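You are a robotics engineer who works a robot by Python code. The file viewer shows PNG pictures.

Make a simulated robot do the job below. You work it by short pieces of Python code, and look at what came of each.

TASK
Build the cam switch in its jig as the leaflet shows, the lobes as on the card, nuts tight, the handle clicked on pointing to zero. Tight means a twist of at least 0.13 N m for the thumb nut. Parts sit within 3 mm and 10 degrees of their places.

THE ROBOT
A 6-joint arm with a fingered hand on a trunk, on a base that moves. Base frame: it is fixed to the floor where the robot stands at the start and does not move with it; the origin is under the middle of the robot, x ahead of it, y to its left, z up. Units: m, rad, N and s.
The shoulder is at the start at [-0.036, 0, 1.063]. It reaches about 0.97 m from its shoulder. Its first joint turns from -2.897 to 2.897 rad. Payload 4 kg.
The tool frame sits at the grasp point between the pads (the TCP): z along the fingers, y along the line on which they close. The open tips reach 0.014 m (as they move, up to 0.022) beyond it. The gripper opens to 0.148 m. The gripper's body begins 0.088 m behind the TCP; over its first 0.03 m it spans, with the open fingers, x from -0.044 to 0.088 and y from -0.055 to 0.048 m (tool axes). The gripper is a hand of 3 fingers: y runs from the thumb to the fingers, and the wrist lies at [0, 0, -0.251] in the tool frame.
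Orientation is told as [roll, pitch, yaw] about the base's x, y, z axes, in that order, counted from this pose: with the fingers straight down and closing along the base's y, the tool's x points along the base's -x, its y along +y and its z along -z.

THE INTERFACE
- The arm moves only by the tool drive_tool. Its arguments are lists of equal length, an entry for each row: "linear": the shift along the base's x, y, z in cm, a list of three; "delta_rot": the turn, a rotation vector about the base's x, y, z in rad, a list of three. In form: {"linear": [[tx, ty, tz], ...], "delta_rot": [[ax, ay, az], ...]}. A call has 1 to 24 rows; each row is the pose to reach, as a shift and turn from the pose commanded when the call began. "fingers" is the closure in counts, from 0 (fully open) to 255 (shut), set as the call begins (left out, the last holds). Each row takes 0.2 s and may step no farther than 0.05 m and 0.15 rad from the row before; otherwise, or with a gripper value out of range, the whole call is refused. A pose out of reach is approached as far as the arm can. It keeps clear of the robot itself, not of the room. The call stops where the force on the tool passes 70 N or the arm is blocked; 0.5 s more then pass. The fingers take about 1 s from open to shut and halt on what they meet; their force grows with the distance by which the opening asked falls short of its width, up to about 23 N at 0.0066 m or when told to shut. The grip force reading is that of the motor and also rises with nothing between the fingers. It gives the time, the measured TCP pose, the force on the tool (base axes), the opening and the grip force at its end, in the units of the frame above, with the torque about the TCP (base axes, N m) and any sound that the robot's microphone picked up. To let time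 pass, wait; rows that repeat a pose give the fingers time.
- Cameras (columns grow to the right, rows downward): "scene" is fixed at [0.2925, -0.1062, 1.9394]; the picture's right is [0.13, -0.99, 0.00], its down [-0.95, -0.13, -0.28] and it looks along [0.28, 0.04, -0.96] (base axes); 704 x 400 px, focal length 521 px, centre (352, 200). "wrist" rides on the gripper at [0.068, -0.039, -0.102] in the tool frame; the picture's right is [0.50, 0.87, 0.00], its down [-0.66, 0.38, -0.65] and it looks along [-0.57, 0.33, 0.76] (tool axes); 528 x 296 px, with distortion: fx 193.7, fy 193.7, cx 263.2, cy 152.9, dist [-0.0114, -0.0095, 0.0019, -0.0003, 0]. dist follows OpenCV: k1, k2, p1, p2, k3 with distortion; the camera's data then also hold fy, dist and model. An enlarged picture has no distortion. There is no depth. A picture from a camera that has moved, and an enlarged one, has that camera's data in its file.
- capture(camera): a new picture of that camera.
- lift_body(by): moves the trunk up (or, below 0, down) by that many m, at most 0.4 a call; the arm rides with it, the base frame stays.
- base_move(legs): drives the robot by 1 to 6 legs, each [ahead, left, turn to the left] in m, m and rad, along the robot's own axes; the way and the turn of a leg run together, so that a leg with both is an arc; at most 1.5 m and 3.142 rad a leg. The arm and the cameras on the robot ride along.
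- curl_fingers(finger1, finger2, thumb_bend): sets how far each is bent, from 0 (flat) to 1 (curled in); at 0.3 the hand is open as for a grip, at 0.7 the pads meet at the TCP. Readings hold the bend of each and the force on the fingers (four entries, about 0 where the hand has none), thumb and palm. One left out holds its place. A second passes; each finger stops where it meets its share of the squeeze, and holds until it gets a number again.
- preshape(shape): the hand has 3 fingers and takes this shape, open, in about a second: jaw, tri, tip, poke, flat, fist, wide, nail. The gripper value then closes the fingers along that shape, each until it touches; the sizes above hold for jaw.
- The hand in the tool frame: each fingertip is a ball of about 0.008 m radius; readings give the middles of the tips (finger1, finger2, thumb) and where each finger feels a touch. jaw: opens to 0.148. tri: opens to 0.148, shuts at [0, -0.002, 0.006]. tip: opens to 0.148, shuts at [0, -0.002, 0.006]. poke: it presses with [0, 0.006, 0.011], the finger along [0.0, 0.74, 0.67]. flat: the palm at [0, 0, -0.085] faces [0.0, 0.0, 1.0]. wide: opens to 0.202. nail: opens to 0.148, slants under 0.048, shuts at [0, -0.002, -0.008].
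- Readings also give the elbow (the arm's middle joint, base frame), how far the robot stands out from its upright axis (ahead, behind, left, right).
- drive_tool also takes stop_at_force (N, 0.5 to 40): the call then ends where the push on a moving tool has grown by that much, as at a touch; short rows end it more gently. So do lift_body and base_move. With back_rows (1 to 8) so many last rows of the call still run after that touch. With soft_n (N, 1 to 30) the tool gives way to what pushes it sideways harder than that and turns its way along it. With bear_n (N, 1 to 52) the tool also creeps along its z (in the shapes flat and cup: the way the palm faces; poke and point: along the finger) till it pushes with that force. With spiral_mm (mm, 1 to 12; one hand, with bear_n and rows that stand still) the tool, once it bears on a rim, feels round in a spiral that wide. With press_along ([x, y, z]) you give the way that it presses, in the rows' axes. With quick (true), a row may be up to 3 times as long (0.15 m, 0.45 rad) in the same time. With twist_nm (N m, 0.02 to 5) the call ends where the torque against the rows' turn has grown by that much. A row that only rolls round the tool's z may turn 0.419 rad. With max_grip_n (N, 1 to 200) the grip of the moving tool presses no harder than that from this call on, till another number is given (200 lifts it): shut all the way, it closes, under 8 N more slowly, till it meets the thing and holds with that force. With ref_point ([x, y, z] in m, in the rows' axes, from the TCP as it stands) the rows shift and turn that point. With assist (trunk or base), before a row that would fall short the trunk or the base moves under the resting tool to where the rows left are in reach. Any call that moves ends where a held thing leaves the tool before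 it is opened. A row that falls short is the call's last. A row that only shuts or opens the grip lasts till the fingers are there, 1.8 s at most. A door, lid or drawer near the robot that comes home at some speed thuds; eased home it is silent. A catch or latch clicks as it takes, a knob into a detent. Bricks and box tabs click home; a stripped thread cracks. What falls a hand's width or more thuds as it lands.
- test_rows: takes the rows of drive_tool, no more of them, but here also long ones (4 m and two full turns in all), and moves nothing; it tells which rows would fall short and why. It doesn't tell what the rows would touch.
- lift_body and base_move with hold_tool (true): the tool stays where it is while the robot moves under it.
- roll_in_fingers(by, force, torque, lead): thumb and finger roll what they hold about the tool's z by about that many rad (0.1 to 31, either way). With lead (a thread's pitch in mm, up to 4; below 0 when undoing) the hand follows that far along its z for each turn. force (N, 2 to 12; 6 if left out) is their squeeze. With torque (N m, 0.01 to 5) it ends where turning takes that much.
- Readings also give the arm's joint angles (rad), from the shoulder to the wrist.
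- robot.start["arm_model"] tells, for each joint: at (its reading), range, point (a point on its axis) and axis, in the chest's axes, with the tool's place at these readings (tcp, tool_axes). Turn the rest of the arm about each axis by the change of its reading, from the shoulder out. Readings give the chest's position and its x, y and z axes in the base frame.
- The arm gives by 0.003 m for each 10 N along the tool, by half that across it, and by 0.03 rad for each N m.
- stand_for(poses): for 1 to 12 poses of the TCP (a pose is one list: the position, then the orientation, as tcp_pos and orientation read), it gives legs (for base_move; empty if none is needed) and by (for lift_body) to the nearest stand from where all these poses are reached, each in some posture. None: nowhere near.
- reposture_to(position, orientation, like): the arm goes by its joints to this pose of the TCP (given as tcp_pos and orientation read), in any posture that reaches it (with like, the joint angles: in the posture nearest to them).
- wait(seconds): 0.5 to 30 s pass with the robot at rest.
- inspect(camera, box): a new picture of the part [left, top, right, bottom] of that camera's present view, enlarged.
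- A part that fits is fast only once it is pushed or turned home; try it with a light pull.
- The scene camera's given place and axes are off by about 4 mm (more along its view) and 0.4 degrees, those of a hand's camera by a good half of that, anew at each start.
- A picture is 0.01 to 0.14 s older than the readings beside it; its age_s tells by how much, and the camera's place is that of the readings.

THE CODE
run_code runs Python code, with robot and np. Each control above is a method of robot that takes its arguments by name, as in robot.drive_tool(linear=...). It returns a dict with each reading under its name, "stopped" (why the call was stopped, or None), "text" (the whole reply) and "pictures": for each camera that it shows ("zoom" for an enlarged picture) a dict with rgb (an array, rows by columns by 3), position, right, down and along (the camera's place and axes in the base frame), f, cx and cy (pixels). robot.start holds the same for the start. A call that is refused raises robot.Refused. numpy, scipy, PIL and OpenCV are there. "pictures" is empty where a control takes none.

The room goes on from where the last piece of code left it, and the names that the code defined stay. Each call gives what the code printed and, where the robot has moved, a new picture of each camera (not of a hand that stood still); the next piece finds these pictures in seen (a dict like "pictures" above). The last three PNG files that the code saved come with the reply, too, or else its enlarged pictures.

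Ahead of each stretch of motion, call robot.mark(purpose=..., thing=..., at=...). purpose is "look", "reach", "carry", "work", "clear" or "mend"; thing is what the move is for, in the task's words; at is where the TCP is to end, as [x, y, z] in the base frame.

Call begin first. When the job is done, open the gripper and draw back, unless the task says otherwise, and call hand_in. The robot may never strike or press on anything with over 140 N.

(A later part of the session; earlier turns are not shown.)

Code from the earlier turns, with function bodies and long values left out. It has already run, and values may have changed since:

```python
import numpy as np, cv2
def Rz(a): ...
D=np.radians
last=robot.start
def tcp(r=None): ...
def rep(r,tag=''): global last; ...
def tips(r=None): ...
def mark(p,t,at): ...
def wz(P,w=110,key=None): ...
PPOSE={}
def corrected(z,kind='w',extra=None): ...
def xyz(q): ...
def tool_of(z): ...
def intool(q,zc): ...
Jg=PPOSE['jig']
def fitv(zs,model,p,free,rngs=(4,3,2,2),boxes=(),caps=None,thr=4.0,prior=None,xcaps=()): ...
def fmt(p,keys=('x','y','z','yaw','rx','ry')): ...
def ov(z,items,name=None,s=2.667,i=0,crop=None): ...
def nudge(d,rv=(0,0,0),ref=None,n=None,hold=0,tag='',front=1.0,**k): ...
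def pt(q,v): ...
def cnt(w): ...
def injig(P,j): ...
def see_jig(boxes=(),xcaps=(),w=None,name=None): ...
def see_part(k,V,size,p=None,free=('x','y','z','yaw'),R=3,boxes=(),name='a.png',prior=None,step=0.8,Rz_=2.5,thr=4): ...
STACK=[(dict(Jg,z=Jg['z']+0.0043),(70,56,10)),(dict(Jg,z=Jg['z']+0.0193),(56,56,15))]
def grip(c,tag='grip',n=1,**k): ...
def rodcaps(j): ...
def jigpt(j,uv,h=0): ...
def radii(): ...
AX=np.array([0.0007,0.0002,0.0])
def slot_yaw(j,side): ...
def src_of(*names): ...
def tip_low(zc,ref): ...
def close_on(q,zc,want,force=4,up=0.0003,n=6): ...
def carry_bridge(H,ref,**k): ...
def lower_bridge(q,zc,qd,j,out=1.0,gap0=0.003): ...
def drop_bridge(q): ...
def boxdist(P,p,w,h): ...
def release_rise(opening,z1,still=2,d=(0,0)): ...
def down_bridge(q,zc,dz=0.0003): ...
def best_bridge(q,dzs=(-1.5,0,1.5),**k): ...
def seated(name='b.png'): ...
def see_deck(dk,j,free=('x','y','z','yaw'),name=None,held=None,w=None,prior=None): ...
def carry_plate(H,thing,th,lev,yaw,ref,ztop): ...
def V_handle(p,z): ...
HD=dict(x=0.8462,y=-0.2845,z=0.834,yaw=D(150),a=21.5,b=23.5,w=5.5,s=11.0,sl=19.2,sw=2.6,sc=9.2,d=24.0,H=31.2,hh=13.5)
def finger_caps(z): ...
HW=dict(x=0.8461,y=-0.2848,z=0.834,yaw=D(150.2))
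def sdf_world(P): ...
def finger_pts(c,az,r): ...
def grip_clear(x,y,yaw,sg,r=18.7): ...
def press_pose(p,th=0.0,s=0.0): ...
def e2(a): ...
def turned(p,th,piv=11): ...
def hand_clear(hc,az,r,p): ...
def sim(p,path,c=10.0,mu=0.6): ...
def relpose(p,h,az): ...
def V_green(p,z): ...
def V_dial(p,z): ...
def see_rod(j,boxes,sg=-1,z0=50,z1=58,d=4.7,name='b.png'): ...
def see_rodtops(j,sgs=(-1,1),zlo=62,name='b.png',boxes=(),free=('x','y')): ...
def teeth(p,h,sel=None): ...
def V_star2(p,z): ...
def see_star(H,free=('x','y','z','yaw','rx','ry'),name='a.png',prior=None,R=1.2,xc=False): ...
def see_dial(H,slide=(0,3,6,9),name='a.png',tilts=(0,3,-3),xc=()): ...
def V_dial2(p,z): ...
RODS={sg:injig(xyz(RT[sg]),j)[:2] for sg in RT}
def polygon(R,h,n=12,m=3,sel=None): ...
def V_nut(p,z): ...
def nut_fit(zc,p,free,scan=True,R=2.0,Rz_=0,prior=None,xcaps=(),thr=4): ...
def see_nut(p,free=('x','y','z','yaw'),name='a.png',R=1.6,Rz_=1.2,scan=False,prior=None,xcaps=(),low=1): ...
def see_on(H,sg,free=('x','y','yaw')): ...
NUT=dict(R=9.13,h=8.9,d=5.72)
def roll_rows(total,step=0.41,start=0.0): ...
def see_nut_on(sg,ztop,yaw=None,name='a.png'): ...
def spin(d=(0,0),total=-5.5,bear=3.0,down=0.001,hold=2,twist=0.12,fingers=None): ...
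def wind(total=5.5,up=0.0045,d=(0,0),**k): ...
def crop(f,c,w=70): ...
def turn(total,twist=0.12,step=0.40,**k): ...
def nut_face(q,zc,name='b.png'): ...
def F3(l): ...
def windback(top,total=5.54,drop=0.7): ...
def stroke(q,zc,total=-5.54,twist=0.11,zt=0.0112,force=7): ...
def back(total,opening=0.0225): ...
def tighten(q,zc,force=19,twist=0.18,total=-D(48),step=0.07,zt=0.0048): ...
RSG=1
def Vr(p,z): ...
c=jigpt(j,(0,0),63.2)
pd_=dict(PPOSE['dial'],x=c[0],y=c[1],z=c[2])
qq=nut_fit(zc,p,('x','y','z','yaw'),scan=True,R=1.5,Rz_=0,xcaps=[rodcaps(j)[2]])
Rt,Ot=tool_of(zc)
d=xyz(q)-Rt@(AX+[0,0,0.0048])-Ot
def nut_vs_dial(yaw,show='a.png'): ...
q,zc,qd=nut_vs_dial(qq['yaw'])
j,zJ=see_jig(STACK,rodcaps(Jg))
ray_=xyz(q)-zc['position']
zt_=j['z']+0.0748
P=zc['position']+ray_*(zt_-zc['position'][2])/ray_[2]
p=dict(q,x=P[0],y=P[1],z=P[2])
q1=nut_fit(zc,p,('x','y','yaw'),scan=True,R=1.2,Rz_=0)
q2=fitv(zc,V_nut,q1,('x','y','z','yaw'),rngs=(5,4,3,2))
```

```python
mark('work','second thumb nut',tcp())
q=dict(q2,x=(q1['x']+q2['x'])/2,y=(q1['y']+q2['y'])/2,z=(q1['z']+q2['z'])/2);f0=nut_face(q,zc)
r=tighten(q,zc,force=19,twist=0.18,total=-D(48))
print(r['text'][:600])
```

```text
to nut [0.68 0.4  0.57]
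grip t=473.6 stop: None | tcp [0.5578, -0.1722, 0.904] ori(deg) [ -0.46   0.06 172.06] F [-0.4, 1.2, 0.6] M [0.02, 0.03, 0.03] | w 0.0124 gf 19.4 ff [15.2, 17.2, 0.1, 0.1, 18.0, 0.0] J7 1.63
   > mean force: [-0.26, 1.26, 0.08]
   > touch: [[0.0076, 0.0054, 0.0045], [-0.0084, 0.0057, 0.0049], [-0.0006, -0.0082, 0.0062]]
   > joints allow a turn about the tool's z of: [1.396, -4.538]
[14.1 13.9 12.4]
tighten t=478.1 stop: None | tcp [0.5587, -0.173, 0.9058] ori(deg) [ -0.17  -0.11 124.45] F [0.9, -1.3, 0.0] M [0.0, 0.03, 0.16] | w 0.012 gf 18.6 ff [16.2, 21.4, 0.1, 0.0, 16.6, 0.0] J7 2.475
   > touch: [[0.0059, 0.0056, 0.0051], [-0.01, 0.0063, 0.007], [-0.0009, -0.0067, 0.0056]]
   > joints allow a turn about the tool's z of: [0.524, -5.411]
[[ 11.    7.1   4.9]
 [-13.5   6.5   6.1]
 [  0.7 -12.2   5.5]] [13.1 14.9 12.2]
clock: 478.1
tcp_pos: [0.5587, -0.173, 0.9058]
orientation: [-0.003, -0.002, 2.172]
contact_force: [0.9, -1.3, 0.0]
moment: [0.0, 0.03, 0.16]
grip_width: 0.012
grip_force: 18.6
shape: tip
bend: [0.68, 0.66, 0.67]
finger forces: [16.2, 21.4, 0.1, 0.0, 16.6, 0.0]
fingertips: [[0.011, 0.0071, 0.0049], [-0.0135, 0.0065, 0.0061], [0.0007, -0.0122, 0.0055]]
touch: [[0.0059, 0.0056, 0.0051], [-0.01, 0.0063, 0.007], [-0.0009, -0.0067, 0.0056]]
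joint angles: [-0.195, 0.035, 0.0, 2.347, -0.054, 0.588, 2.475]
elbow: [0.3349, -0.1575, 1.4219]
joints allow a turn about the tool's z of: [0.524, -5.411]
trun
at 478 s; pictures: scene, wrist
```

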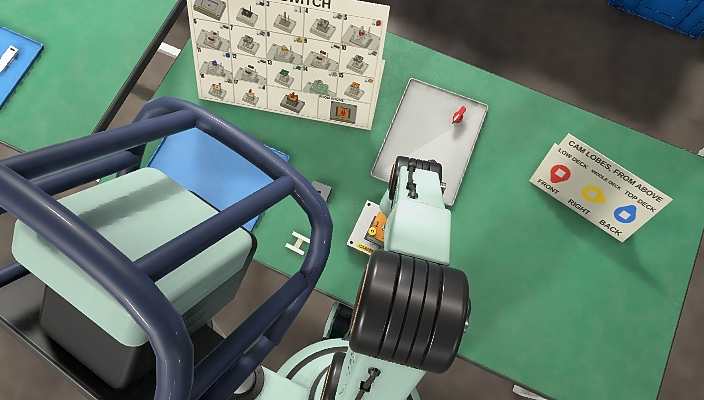

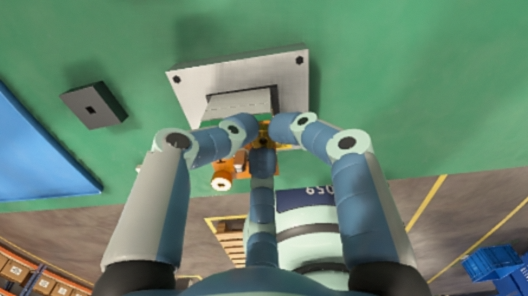

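```python
ms=[]
for i in range(4):
    r=robot.wait(seconds=0.5);ms.append(r['moment']);print(r['moment'],r['contact_force'],[l for l in r['text'].split('\n') if 'mean' in l])
print(np.mean(ms,0))
last=r if False else last
```

```text
[-0.02, -0.04, 0.14] [0.7, -0.7, 0.3] ['mean force: [0.42, -0.52, 0.04]']
[0.02, 0.0, 0.17] [1.7, -0.7, 0.6] ['mean force: [0.74, -0.88, -0.23]']
[0.02, -0.03, 0.13] [0.6, -1.4, 0.4] ['mean force: [1.22, -0.54, -0.01]']
[0.03, 0.0, 0.09] [0.8, 0.2, -0.1] ['mean force: [0.4, -0.47, -0.33]']
[ 0.0125 -0.0175  0.1325]
at 480 s; pictures: scene, wrist
```

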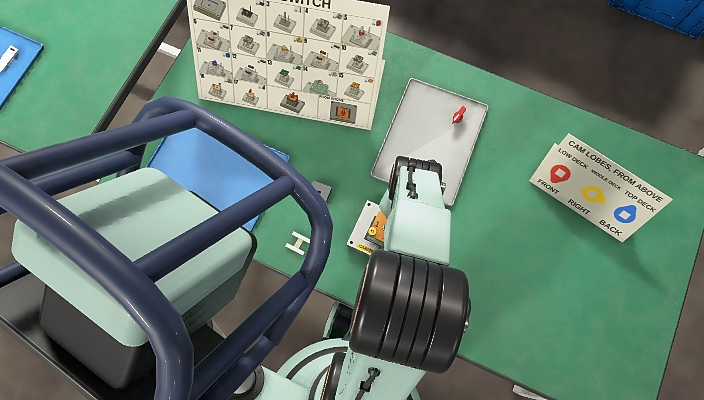

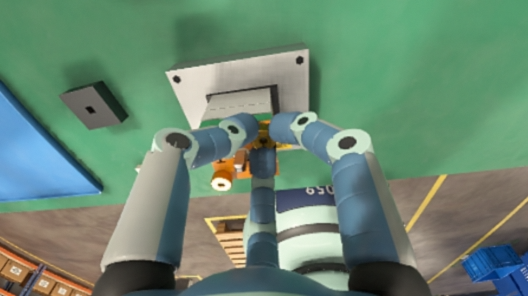

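```python
mark('work','second thumb nut',tcp())
r=back(D(48),opening=0.022)
def nut_here(q,name='a.png'):
    j,zJ=see_jig(STACK,rodcaps(Jg))
    c=jigpt(j,(20.8,21.0),74.5);p=dict(q,x=c[0],y=c[1],z=c[2]);zc=corrected(wz(pt(p,(0,0,-4)),88))
    q1=nut_fit(zc,p,('x','y','yaw'),scan=True,R=2.4,Rz_=0)
    q2=fitv(zc,V_nut,q1,('x','y','z','yaw'),rngs=(5,4,3,2))
    for s in (q1,q2): print(fmt(s),np.round(injig(xyz(s),j),2),np.round(intool(s,zc)[0]*1000,2))
    q=dict(q2,**{k:(q1[k]+q2[k])/2 for k in 'xyz'});ov(zc,[(V_nut,q2)],name);return q,zc,j
q,zc,j=nut_here(q)
from PIL import Image
Image.fromarray(np.hstack([f0,nut_face(q,zc)])).save('b.png')
```

```text
back t=481.9 stop: None | tcp [0.5581, -0.1709, 0.9055] ori(deg) [ -0.06   0.06 172.35] F [-0.4, -0.1, 0.5] M [0.01, 0.03, 0.02] | w 0.0225 gf 0.0 ff [0.0, 0.0, 0.0, 0.0, 0.1, 0.0] J7 1.649
   > joints allow a turn about the tool's z of: [1.396, -4.538]
[19.1 19.  18.3]
jig x=0.54472 y=-0.14763 z=0.82589 yaw=-106.81d n=127/129 med=0.07 sd=[0.05 0.05 0.17 0.05]
x=0.55817 y=-0.17371 z=0.90039 yaw=-13.04d rx=0.00d ry=0.00d n=50/68 med=0.48 sd=[0.02 0.02 0.93] [21.08 20.42 74.5 ] [-0.09  0.79  5.02]
x=0.55786 y=-0.17384 z=0.89994 yaw=-13.27d rx=0.00d ry=0.00d n=51/68 med=0.30 sd=[0.12 0.05 0.18 0.75] [21.29 20.16 74.05] [-0.38  0.96  5.47]
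at 482 s; pictures: scene, wrist, a.png, b.png
```

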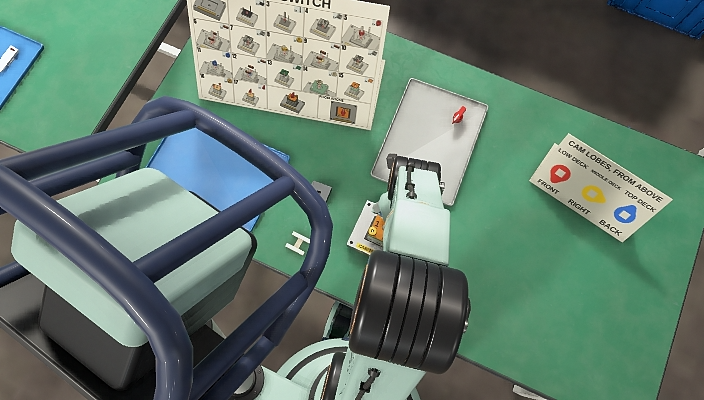

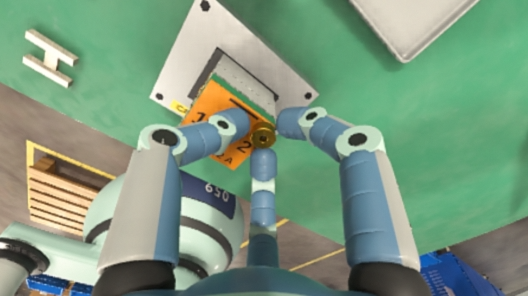

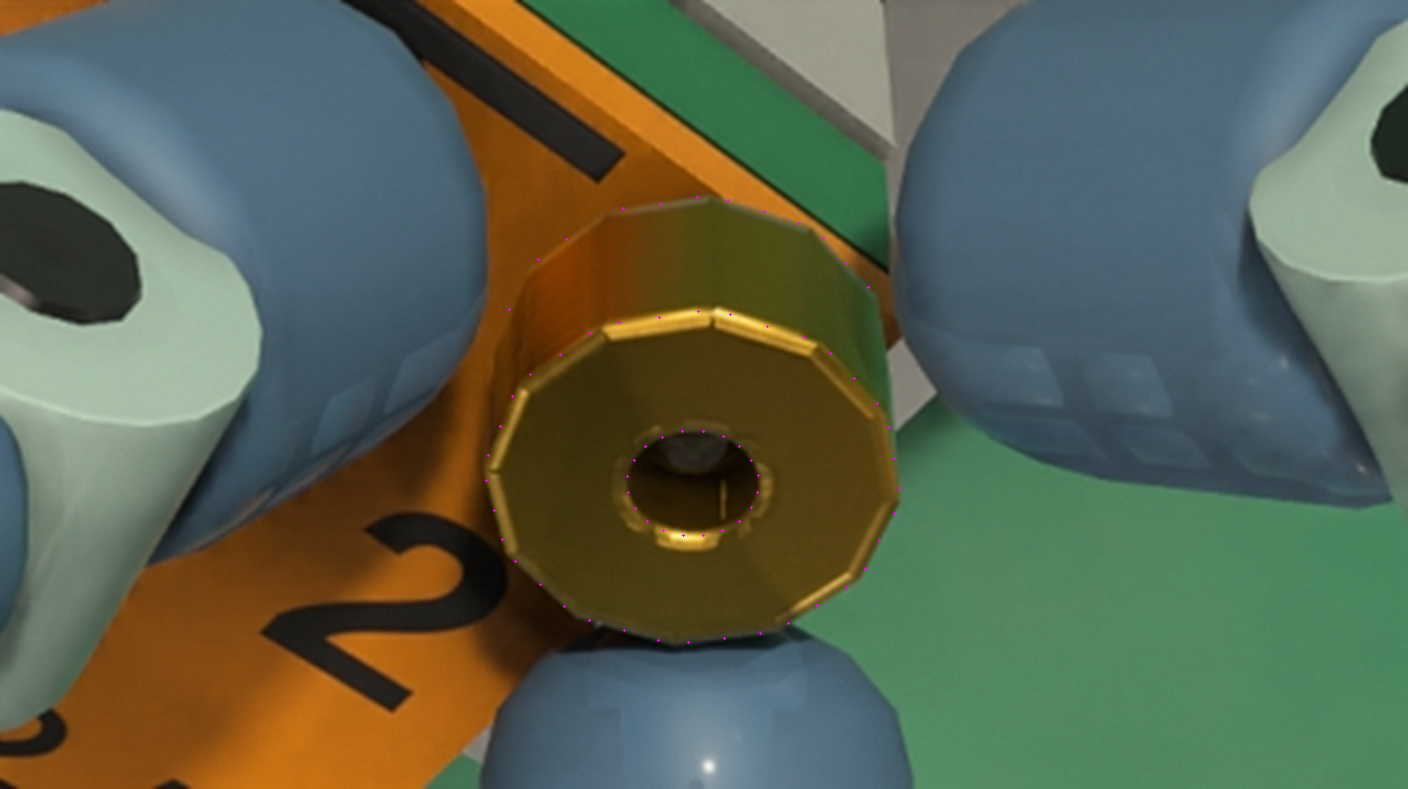

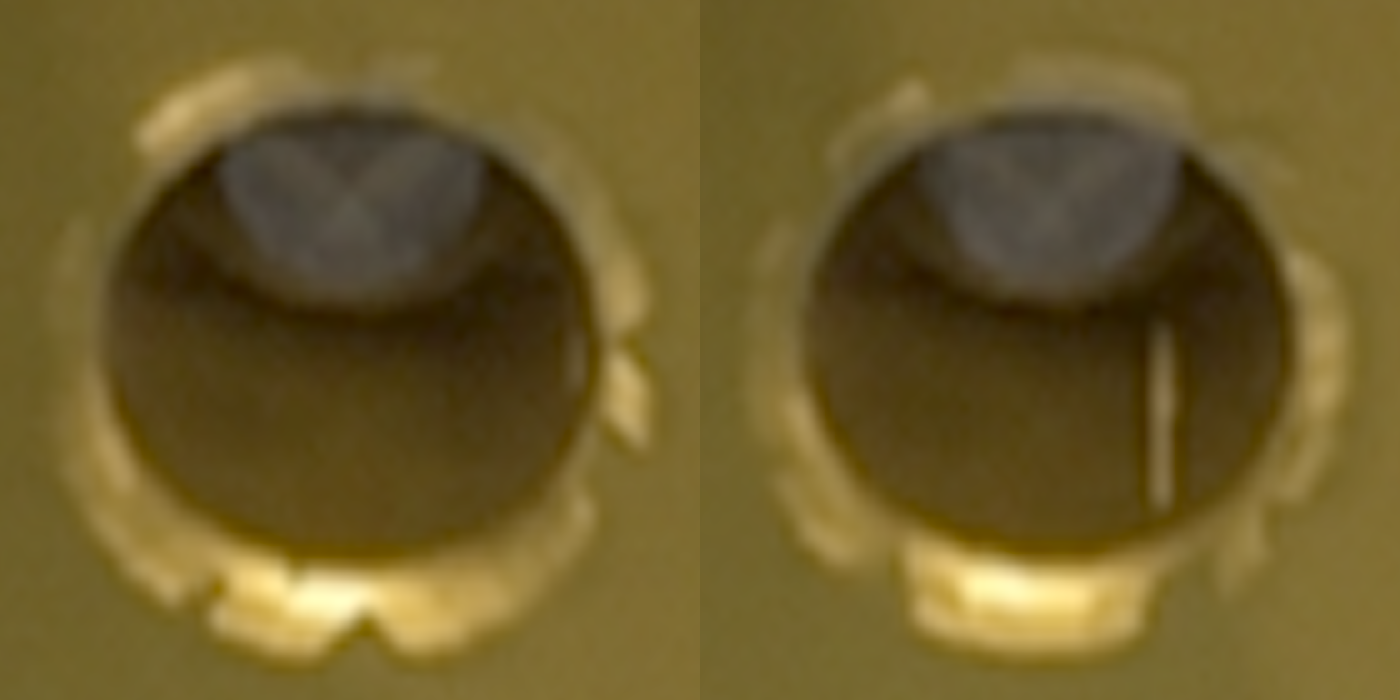

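```python
f1=nut_face(q,zc)
r=tighten(q,zc,force=19,twist=0.18,total=-D(36),step=0.06)
ms=[r['moment']]
for i in range(3):
    r=robot.wait(seconds=0.5);ms.append(r['moment']);print(r['moment'],r['contact_force'])
print(np.mean(ms,0))
```

```text
to nut [-1.02 -0.54 -0.44]
grip t=483.1 stop: None | tcp [0.5569, -0.1724, 0.9049] ori(deg) [ -0.06  -0.11 172.  ] F [0.6, 1.9, 0.3] M [0.02, 0.02, -0.02] | w 0.0136 gf 18.6 ff [14.7, 17.1, 0.1, 0.0, 16.5, 0.0] J7 1.653
   > mean force: [0.69, 0.93, -0.04]
   > touch: [[0.0072, 0.0051, 0.0049], [-0.0081, 0.0051, 0.0046], [-0.0014, -0.0078, 0.0054]]
   > joints allow a turn about the tool's z of: [1.396, -4.538]
[13.1 14.5 12.8]
tighten t=486.9 stop: None | tcp [0.5567, -0.1725, 0.9062] ori(deg) [ -0.46   0.11 136.48] F [-1.4, -1.1, -0.3] M [0.02, -0.04, 0.18] | w 0.0138 gf 19.0 ff [16.0, 16.9, 0.1, 0.0, 22.4, 0.0] J7 2.262
   > touch: [[0.0062, 0.0042, 0.0048], [-0.0066, 0.0034, 0.0045], [0.001, -0.0102, 0.0057]]
   > joints allow a turn about the tool's z of: [0.698, -5.236]
[[ 11.    7.2   5.4]
 [ -8.8   8.4   4.8]
 [  0.9 -14.    6.8]] [13.1 11.8 14. ]
[0.05, 0.01, 0.16] [-2.2, -1.7, 0.0]
[0.03, -0.01, 0.04] [2.2, 2.0, 1.3]
[0.0, 0.0, 0.05] [2.6, 2.7, 0.3]
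[ 0.025  -0.01    0.1075]
at 488 s; pictures: scene, wrist
```

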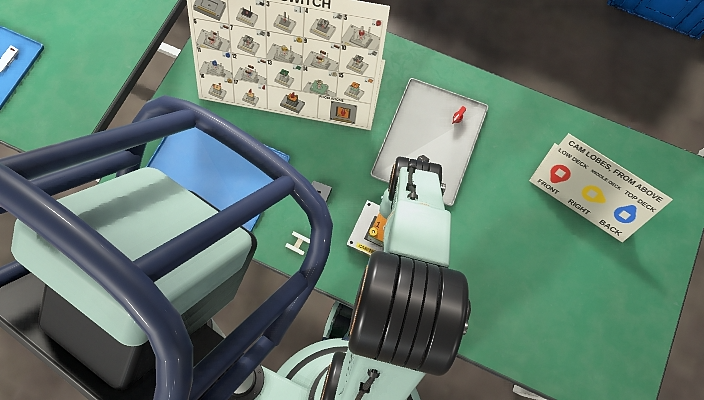

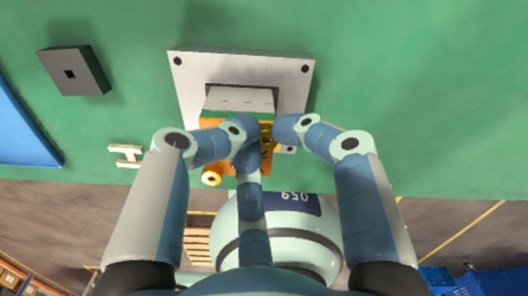

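```python
print(r['text'][:900])
rep(r,'now')
zc2=corrected(wz(xyz(q),110));Image.fromarray(np.array(zc2['rgb'])).save('a.png')
```

```text
clock: 488.4
tcp_pos: [0.5576, -0.1716, 0.9051]
orientation: [-0.01, 0.002, 2.38]
contact_force: [2.6, 2.7, 0.3]
mean force: [2.27, 1.23, 0.11]
moment: [0.0, 0.0, 0.05]
grip_width: 0.0133
grip_force: 18.9
shape: tip
bend: [0.67, 0.73, 0.67]
finger forces: [18.2, 0.0, 0.0, 0.1, 0.0, 0.0]
fingertips: [[0.0108, 0.0094, 0.005], [-0.0084, -0.0083, -0.0003], [0.0001, -0.011, 0.0039]]
touch: [[0.0076, 0.0066, 0.0048], -, -]
joint angles: [-0.195, 0.03, 0.0, 2.353, -0.051, 0.583, 2.265]
elbow: [0.3324, -0.1589, 1.4236]
trunk travel left (down, up): [-0.215, 0.102]
robot x, y, heading: [0.2581, -0.1416, -0.305]
stands out: [0.403, 0.305, 0.347, 0.26]
chest position: [0.1947, -0.1242, 1.0688]
chest axes: [[0.9395, -0.2955, -0.1731], [0.3, 0.954, -0.0002], [0.1652, -0.0517, 0.9849]]
now t=488.4 stop: None | tcp [0.5576, -0.1716, 0.9051] ori(deg) [ -0.57   0.11 136.36] F [2.6, 2.7, 0.3] M [0.0, 0.0, 0.05] | w 0.0133 gf 18.9 ff [18.2, 0.0, 0.0, 0.1, 0.0, 0.0] J7 2.265
   > mean force: [2.27, 1.23, 0.11]
   > touch: [[0.0076, 0.0066, 0.0048], -, -]
at 488 s; pictures: a.png
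```

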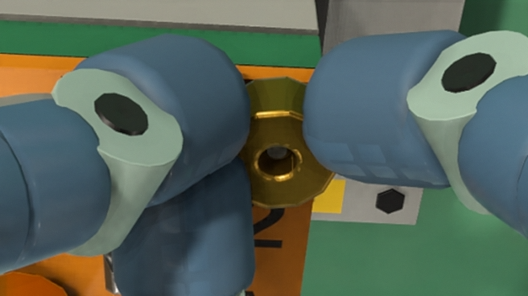

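```python
mark('clear','second thumb nut',tcp())
r=grip(cnt(0.023),'open',2);print(tips())
q,zc,j=nut_here(q)
f2=nut_face(q,zc);Image.fromarray(np.hstack([f1,f2])).save('b.png')
```

```text
open t=489.8 stop: None | tcp [0.5565, -0.1725, 0.9057] ori(deg) [ -0.46   0.17 136.08] F [0.1, 0.7, 0.4] M [0.01, -0.02, 0.02] | w 0.0219 gf 0.0 ff [0.1, 0.3, 0.0, 0.0, 0.4, 0.0] J7 2.265
   > mean force: [1.24, 1.0, 0.16]
   > touch: [-, [-0.0086, -0.0026, 0.0052], [0.001, -0.0091, 0.0048]]
   > joints allow a turn about the tool's z of: [0.698, -5.236]
[[ 13.8  11.1   5. ]
 [-13.   -6.    0.2]
 [  0.3 -16.6   3.2]]
jig x=0.54641 y=-0.14692 z=0.82538 yaw=-106.89d n=124/125 med=0.08 sd=[0.03 0.03 0.07 0.03]
x=0.55986 y=-0.17339 z=0.89988 yaw=-24.76d rx=0.00d ry=0.00d n=28/39 med=0.39 sd=[0.03 0.03 1.22] [21.42 20.57 74.5 ] [0.48 0.07 5.3 ]
x=0.55940 y=-0.17329 z=0.89918 yaw=-23.75d rx=0.00d ry=0.00d n=32/40 med=0.45 sd=[0.24 0.06 0.36 1.47] [21.46 20.09 73.8 ] [0.07 0.32 6.  ]
at 490 s; pictures: scene, wrist, a.png, b.png
```

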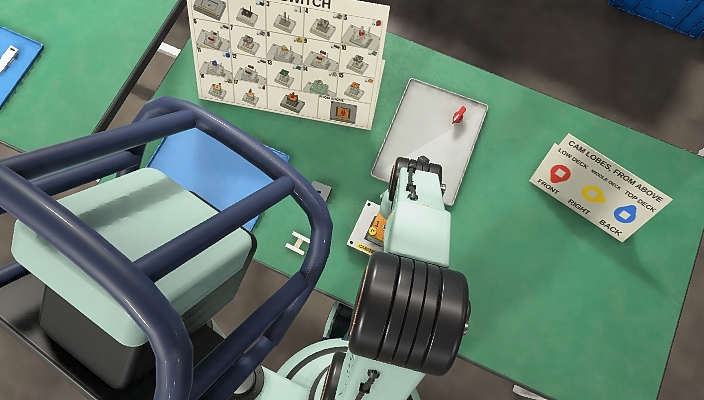

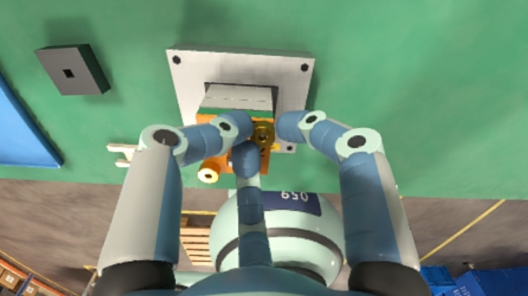

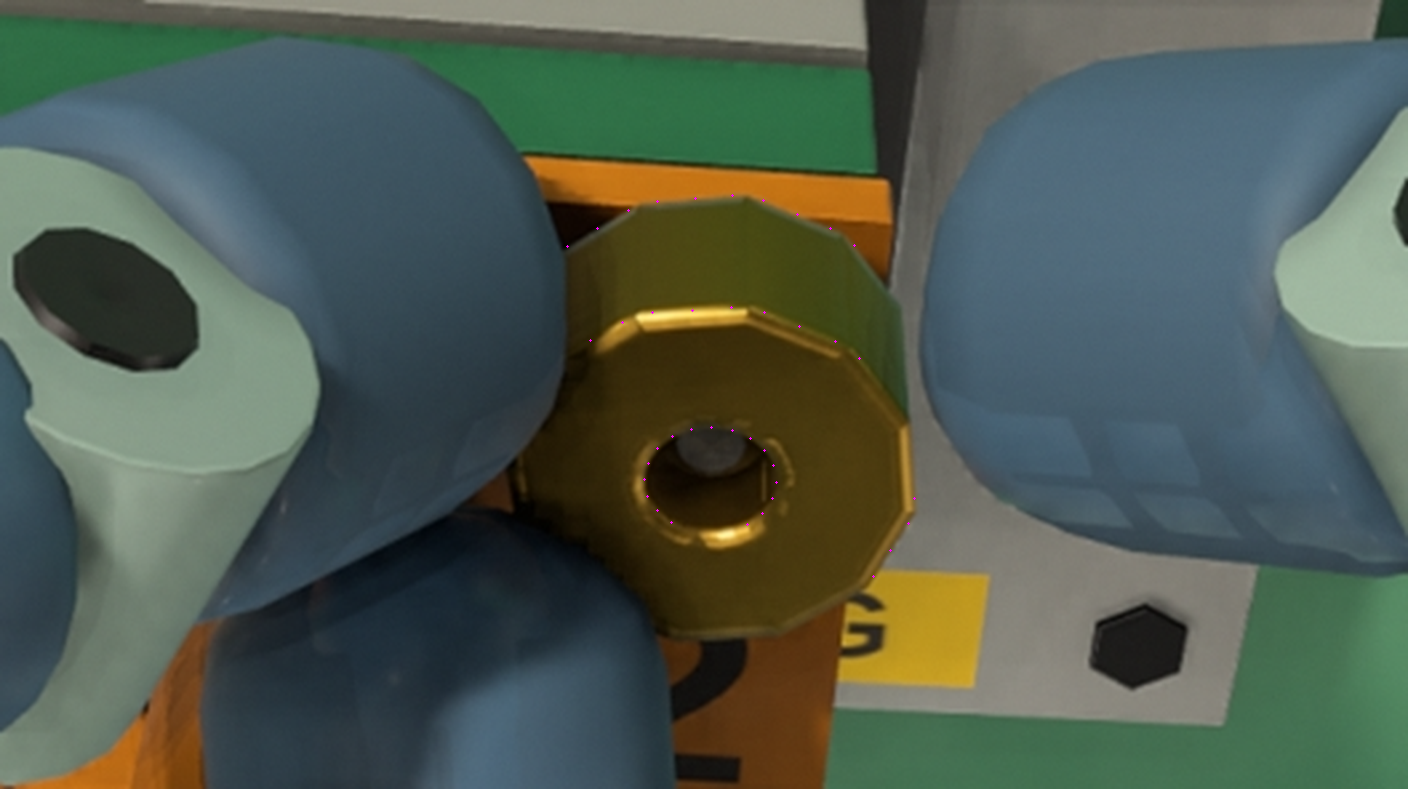

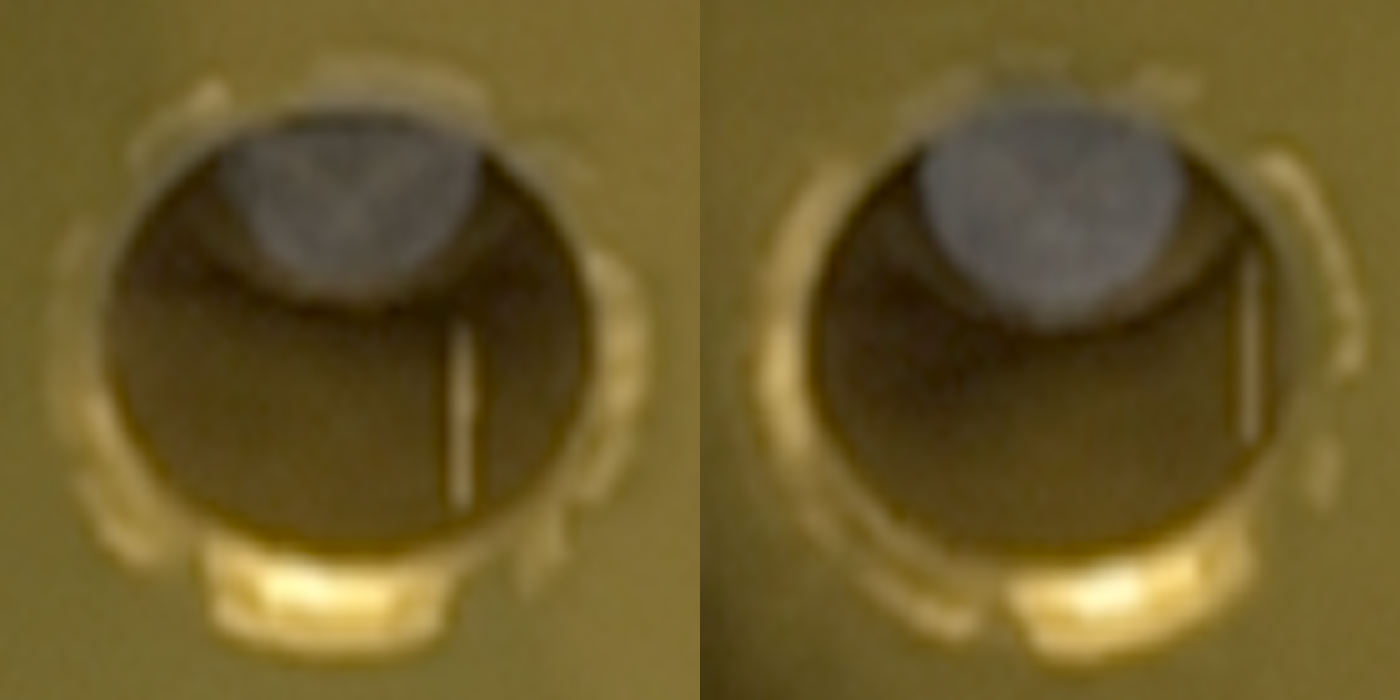

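```python
r=robot.wait(seconds=0.5);rep(r,'wait');print(tips(),r['bend'])
zc2=corrected(wz(xyz(q),130));Image.fromarray(np.array(zc2['rgb'])).save('a.png')
```

```text
wait t=490.4 stop: None | tcp [0.5565, -0.1724, 0.9057] ori(deg) [ -0.46   0.17 136.08] F [-0.3, 0.4, 0.0] M [-0.01, -0.04, 0.01] | w 0.022 gf 0.0 ff [0.0, 0.4, 0.0, 0.0, 0.4, 0.0] J7 2.265
   > mean force: [-0.09, 0.72, 0.37]
   > touch: [-, [-0.0083, -0.0033, 0.0057], [0.0006, -0.0091, 0.0041]]
[[ 13.8  11.1   5. ]
 [-13.   -6.    0.2]
 [  0.3 -16.6   3.2]] [0.65, 0.71, 0.64]
at 490 s; pictures: scene, wrist, a.png
```

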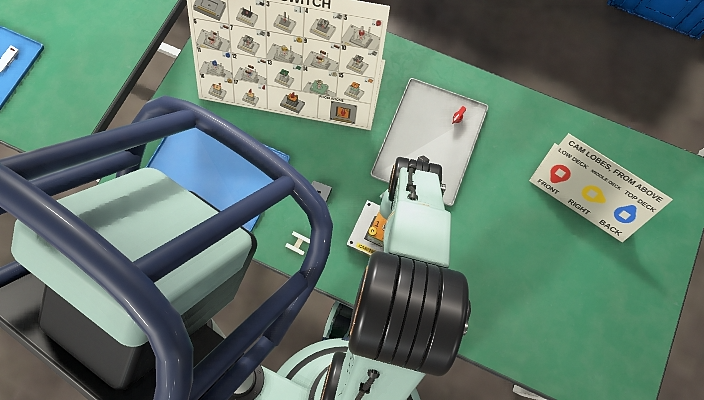

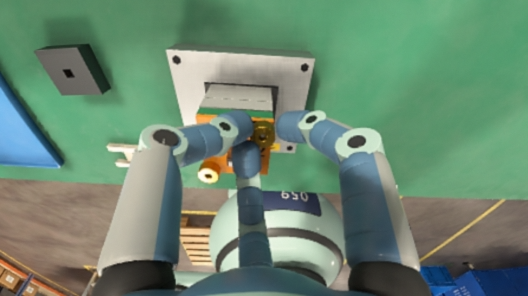

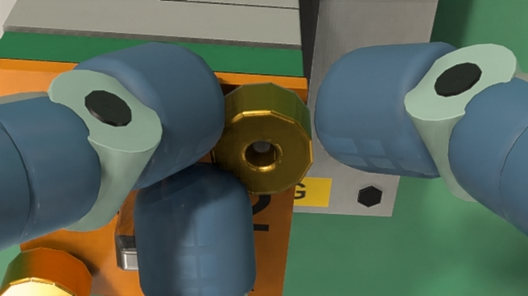

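```python
mark('mend','second thumb nut',tcp()+[0,0,0.010])
lin=[[0,0,0.5],[0,0,1.0],[0,0,1.0],[0,0,1.0],[0,0,1.0]];ang=[0,0,D(12),D(25),D(36)]
r=robot.drive_tool(linear=lin,delta_rot=[[0,0,float(a)] for a in ang],fingers=cnt(0.026));rep(r,'lift');print(tips(),radii())
q,zc,j=nut_here(q)
```

```text
lift t=491.7 stop: None | tcp [0.5563, -0.1732, 0.9162] ori(deg) [ -0.23   0.17 172.12] F [0.8, 0.2, 0.6] M [0.0, 0.02, 0.0] | w 0.0267 gf 0.1 ff [0.0, 0.0, 0.0, 0.0, 0.0, 0.0] J7 1.635
   > joints allow a turn about the tool's z of: [1.396, -4.538]
[[ 17.3  11.1   6. ]
 [-17.9  10.5   6.1]
 [ -0.2 -21.6   6.6]] [20.5 20.8 21.6]
jig x=0.54468 y=-0.14617 z=0.82612 yaw=-106.71d n=143/148 med=0.08 sd=[0.05 0.05 0.17 0.05]
x=0.55835 y=-0.17266 z=0.90062 yaw=-24.08d rx=0.00d ry=0.00d n=49/68 med=0.51 sd=[0.03 0.02 0.94] [21.44 20.7  74.5 ] [ 0.83  0.09 14.8 ]
x=0.55782 y=-0.17285 z=0.89976 yaw=-22.90d rx=0.00d ry=0.00d n=55/68 med=0.29 sd=[0.14 0.05 0.22 0.78] [21.77 20.25 73.64] [ 0.33  0.35 15.66]
at 492 s; pictures: scene, wrist, a.png
```

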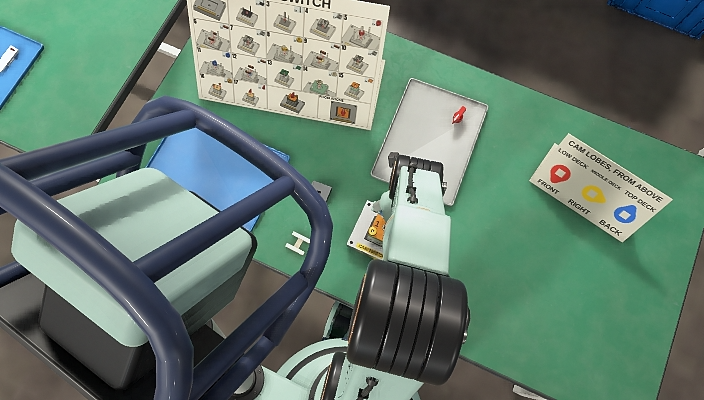

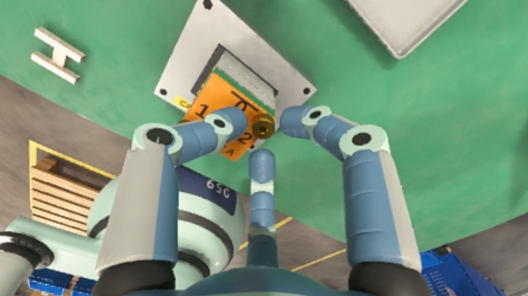

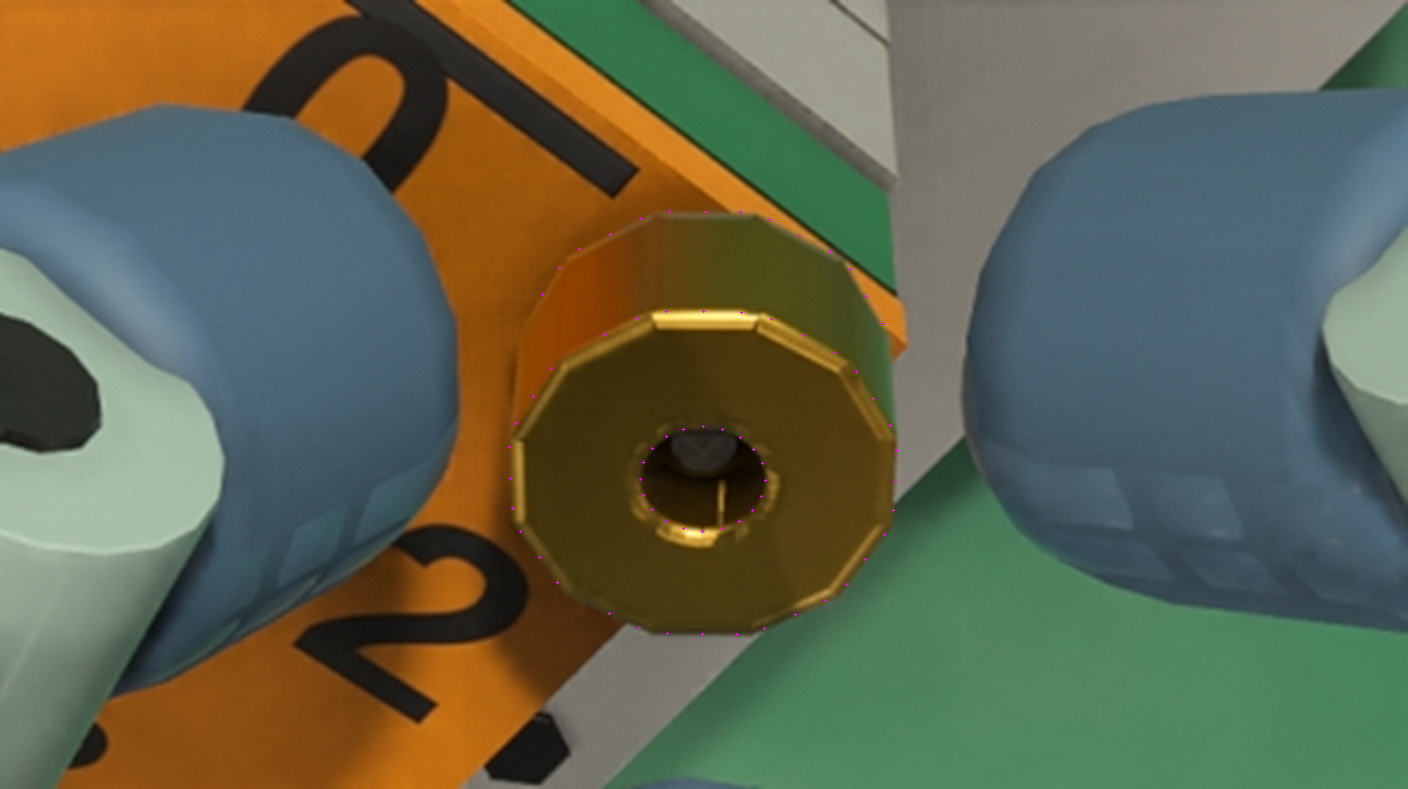

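```python
Rt,Ot=tool_of(zc);d=xyz(q)-Rt@(AX+[0,0,0.0050])-Ot;print(d*1000)
mark('work','second thumb nut',tcp()+d)
nudge(d*[0,0,1],n=3,front=0.5,stop_at_force=4,fingers=cnt(0.022))
q,zc,j=nut_here(q)
```

```text
[ -0.0805   0.0757 -10.2265]
nudge mm [ -0.     0.   -10.23] deg [0. 0. 0.]
 t=492.6 stop: None | tcp [0.5574, -0.1724, 0.9048] ori(deg) [ -0.4    0.06 171.89] F [0.0, 0.2, 0.2] M [0.01, 0.0, -0.02] | w 0.0217 gf 0.1 ff [0.1, 0.1, 0.1, 0.1, 0.1, 0.1] J7 1.641
   > joints allow a turn about the tool's z of: [1.396, -4.538]
jig x=0.54416 y=-0.14622 z=0.82617 yaw=-106.94d n=127/129 med=0.05 sd=[0.05 0.05 0.18 0.05]
x=0.55746 y=-0.17268 z=0.90067 yaw=-23.28d rx=0.00d ry=0.00d n=52/68 med=0.37 sd=[0.02 0.02 0.78] [21.44 20.44 74.5 ] [0.58 0.1  4.83]
x=0.55719 y=-0.17280 z=0.90026 yaw=-23.32d rx=0.00d ry=0.00d n=53/69 med=0.33 sd=[0.12 0.05 0.18 0.71] [21.63 20.21 74.09] [0.33 0.25 5.24]
at 493 s; pictures: scene, wrist, a.png
```

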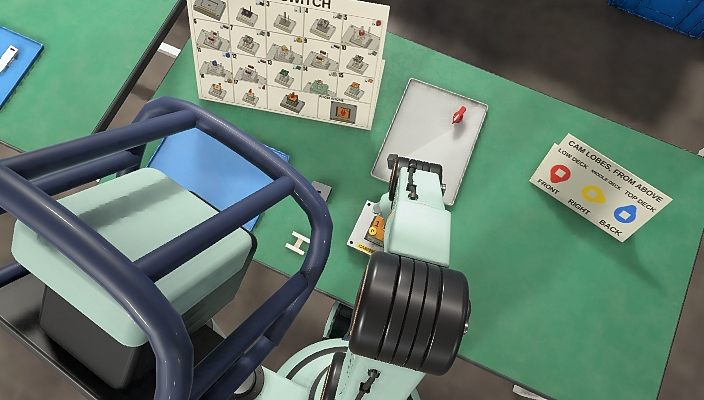

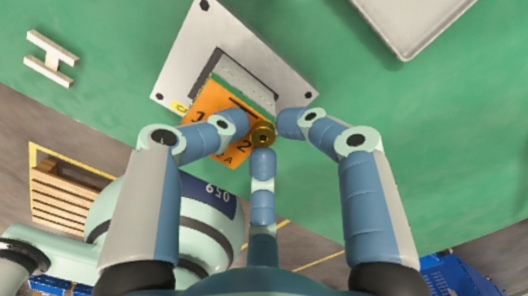

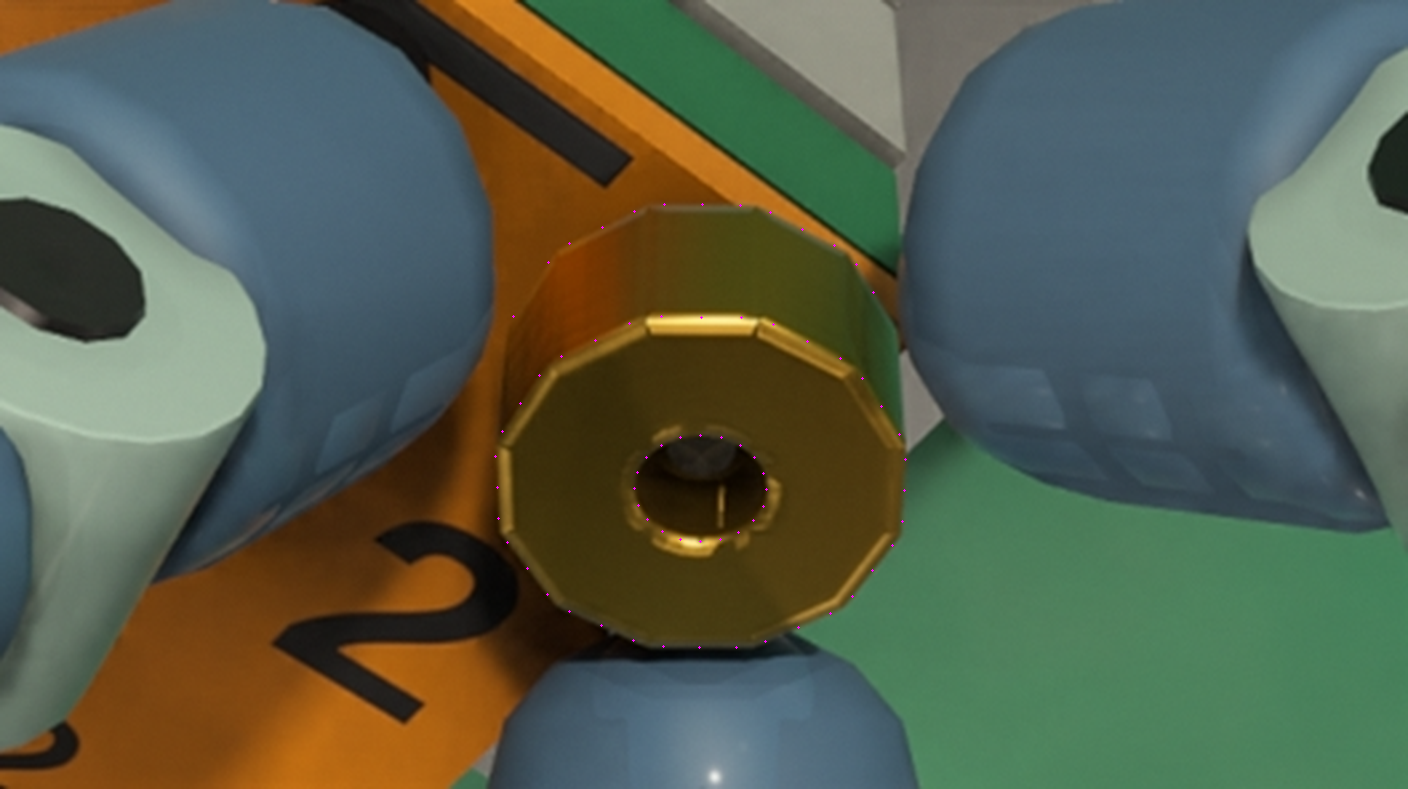

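```python
r=tighten(q,zc,force=19,twist=0.20,total=-D(26),step=0.06)
ms=[r['moment']]
for i in range(2):
    r=robot.wait(seconds=0.5);ms.append(r['moment']);print(r['moment'],r['contact_force'],r['fingertips'])
    if r['moment'][2]<0.1: break
print(np.mean(ms,0));rep(r,'held')
```

```text
to nut [-0.24  0.06 -0.24]
grip t=494.0 stop: None | tcp [0.5574, -0.1723, 0.9044] ori(deg) [ -0.4    0.17 171.89] F [-0.8, -0.1, 0.6] M [0.03, 0.0, 0.01] | w 0.0126 gf 19.4 ff [17.7, 17.6, 0.1, 0.0, 16.9, 0.0] J7 1.641
   > mean force: [0.26, 0.12, 0.08]
   > touch: [[0.0071, 0.0041, 0.0056], [-0.0073, 0.0041, 0.0044], [0.0004, -0.0092, 0.0054]]
   > joints allow a turn about the tool's z of: [1.396, -4.538]
[13.5 12.9 14.6]
tighten t=496.1 stop: None | tcp [0.5573, -0.1724, 0.9044] ori(deg) [ -0.52   0.11 146.1 ] F [1.7, 0.0, 0.2] M [0.04, -0.01, 0.16] | w 0.0126 gf 18.9 ff [18.5, 20.5, 0.0, 0.0, 15.9, 0.0] J7 2.086
   > touch: [[0.0075, 0.0034, 0.0046], [-0.0065, 0.0058, 0.0057], [-0.0001, -0.0079, 0.0046]]
   > joints allow a turn about the tool's z of: [0.873, -5.061]
[[ 13.1   3.2   5. ]
 [-10.4   8.9   4.5]
 [ -0.2 -13.5   4.6]] [12.9 13.5 13.5]
[0.06, 0.05, 0.18] [1.3, 0.5, -0.4] [[0.0123, 0.0029, 0.0046], [-0.0109, 0.0097, 0.005], [-0.0002, -0.0135, 0.0046]]
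[0.0, 0.0, 0.08] [1.2, -0.8, 0.2] [[0.0105, 0.0079, 0.0051], [-0.0126, 0.0072, 0.0059], [-0.0002, -0.0135, 0.0046]]
[0.0333 0.0133 0.14  ]
held t=497.1 stop: None | tcp [0.5579, -0.1728, 0.9046] ori(deg) [ -0.52   0.   146.33] F [1.2, -0.8, 0.2] M [0.0, 0.0, 0.08] | w 0.0126 gf 19.2 ff [12.8, 16.4, 0.0, 0.0, 20.7, 0.1] J7 2.082
   > mean force: [1.52, -0.31, -0.22]
   > touch: [[0.0066, 0.0044, 0.0048], [-0.0069, 0.0041, 0.0062], [-0.0001, -0.0093, 0.0053]]
at 497 s; pictures: scene, wrist
```

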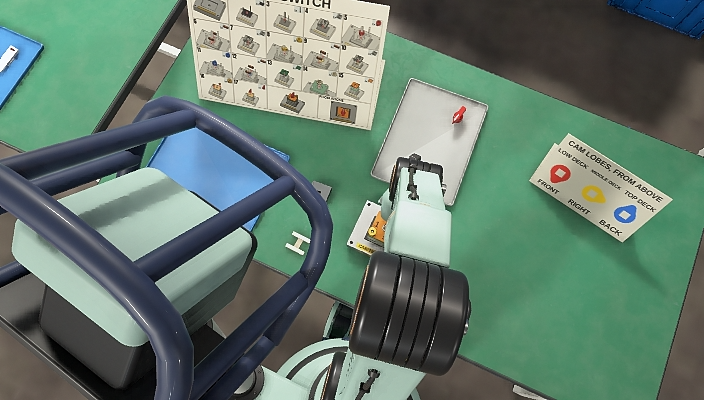

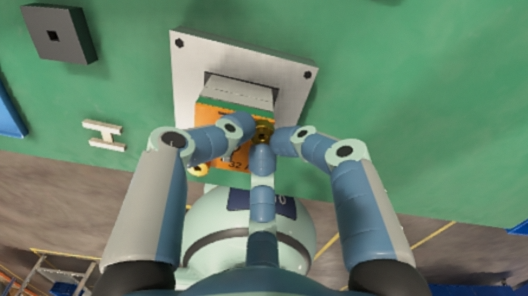

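```python
mark('clear','second thumb nut',tcp()+[0,0,0.03])
lin=[[0,0,0],[0,0,0],[0,0,0.5],[0,0,1.5],[0,0,2.5],[0,0,3.0]]
r=robot.drive_tool(linear=lin,delta_rot=[[0,0,0]]*len(lin),fingers=cnt(0.025));rep(r,'rise');print(tips(),radii())
q,zc,j=nut_here(q)
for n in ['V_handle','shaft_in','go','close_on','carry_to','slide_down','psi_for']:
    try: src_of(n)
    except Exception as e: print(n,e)
print(HD,{k:v for k,v in HW.items() if not k.startswith('_')})
```

```text
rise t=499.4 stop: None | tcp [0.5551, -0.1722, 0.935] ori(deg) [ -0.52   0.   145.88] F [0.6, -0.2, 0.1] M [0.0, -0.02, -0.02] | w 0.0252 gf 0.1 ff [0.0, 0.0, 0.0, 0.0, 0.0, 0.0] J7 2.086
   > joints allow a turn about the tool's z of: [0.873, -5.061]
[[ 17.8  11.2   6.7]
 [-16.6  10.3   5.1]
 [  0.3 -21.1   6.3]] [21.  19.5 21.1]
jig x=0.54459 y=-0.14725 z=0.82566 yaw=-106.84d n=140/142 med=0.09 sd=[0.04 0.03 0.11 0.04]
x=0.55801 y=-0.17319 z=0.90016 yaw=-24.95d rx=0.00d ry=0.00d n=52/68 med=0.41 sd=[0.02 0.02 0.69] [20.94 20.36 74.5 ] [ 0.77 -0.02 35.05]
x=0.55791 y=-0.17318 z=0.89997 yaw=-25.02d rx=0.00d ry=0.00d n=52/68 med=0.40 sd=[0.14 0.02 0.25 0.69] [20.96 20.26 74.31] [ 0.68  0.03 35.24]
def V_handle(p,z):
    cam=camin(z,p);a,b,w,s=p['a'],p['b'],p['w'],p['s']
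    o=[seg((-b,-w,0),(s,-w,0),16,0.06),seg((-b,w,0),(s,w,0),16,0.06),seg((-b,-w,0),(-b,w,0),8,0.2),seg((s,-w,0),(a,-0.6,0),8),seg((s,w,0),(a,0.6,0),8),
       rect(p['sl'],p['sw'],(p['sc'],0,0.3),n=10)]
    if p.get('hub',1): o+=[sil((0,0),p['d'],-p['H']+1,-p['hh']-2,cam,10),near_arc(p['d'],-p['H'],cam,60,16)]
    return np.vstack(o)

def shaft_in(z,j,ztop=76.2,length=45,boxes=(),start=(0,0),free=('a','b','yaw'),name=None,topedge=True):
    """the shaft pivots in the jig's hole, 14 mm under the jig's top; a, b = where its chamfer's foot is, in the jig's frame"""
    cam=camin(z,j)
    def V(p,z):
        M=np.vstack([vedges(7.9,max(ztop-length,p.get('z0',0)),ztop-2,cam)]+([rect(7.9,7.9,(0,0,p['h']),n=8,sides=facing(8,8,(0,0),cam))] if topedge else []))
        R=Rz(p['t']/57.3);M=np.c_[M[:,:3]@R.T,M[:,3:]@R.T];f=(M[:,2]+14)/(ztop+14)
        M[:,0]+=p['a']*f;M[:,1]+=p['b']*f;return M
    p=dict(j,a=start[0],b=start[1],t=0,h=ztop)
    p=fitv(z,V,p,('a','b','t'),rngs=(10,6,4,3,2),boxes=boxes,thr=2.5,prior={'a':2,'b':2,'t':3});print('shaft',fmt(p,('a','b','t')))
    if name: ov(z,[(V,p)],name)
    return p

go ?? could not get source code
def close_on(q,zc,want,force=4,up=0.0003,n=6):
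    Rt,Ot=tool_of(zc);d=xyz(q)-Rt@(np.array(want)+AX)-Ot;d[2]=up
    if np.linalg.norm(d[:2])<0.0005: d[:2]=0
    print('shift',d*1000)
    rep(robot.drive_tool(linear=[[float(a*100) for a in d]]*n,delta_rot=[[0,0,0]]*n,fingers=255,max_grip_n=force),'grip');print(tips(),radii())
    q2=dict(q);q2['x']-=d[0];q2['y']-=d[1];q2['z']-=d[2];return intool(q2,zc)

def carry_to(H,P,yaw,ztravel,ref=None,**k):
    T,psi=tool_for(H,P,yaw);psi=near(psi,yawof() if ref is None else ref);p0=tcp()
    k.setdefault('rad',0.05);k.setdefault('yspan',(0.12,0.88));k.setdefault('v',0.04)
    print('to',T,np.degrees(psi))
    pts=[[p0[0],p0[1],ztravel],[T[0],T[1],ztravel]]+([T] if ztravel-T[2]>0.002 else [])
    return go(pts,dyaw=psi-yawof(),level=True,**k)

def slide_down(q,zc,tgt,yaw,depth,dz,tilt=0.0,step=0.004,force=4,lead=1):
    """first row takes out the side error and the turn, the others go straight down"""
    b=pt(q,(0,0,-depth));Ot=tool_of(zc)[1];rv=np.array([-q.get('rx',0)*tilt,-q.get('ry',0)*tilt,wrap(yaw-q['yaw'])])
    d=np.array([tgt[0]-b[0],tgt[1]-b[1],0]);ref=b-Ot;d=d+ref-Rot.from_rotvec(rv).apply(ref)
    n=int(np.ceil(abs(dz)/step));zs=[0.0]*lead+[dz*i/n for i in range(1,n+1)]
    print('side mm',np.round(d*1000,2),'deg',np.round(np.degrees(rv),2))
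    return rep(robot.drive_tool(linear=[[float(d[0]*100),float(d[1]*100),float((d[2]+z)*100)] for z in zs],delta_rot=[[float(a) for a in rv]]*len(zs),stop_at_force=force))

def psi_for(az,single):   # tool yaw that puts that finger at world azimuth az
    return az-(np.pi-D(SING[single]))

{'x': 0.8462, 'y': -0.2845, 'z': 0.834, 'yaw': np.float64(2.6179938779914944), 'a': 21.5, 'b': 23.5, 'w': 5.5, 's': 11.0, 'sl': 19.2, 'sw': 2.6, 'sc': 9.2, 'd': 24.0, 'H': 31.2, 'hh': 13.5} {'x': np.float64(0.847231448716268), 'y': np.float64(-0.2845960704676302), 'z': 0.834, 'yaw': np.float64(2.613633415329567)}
at 499 s; pictures: scene, wrist, a.png
```

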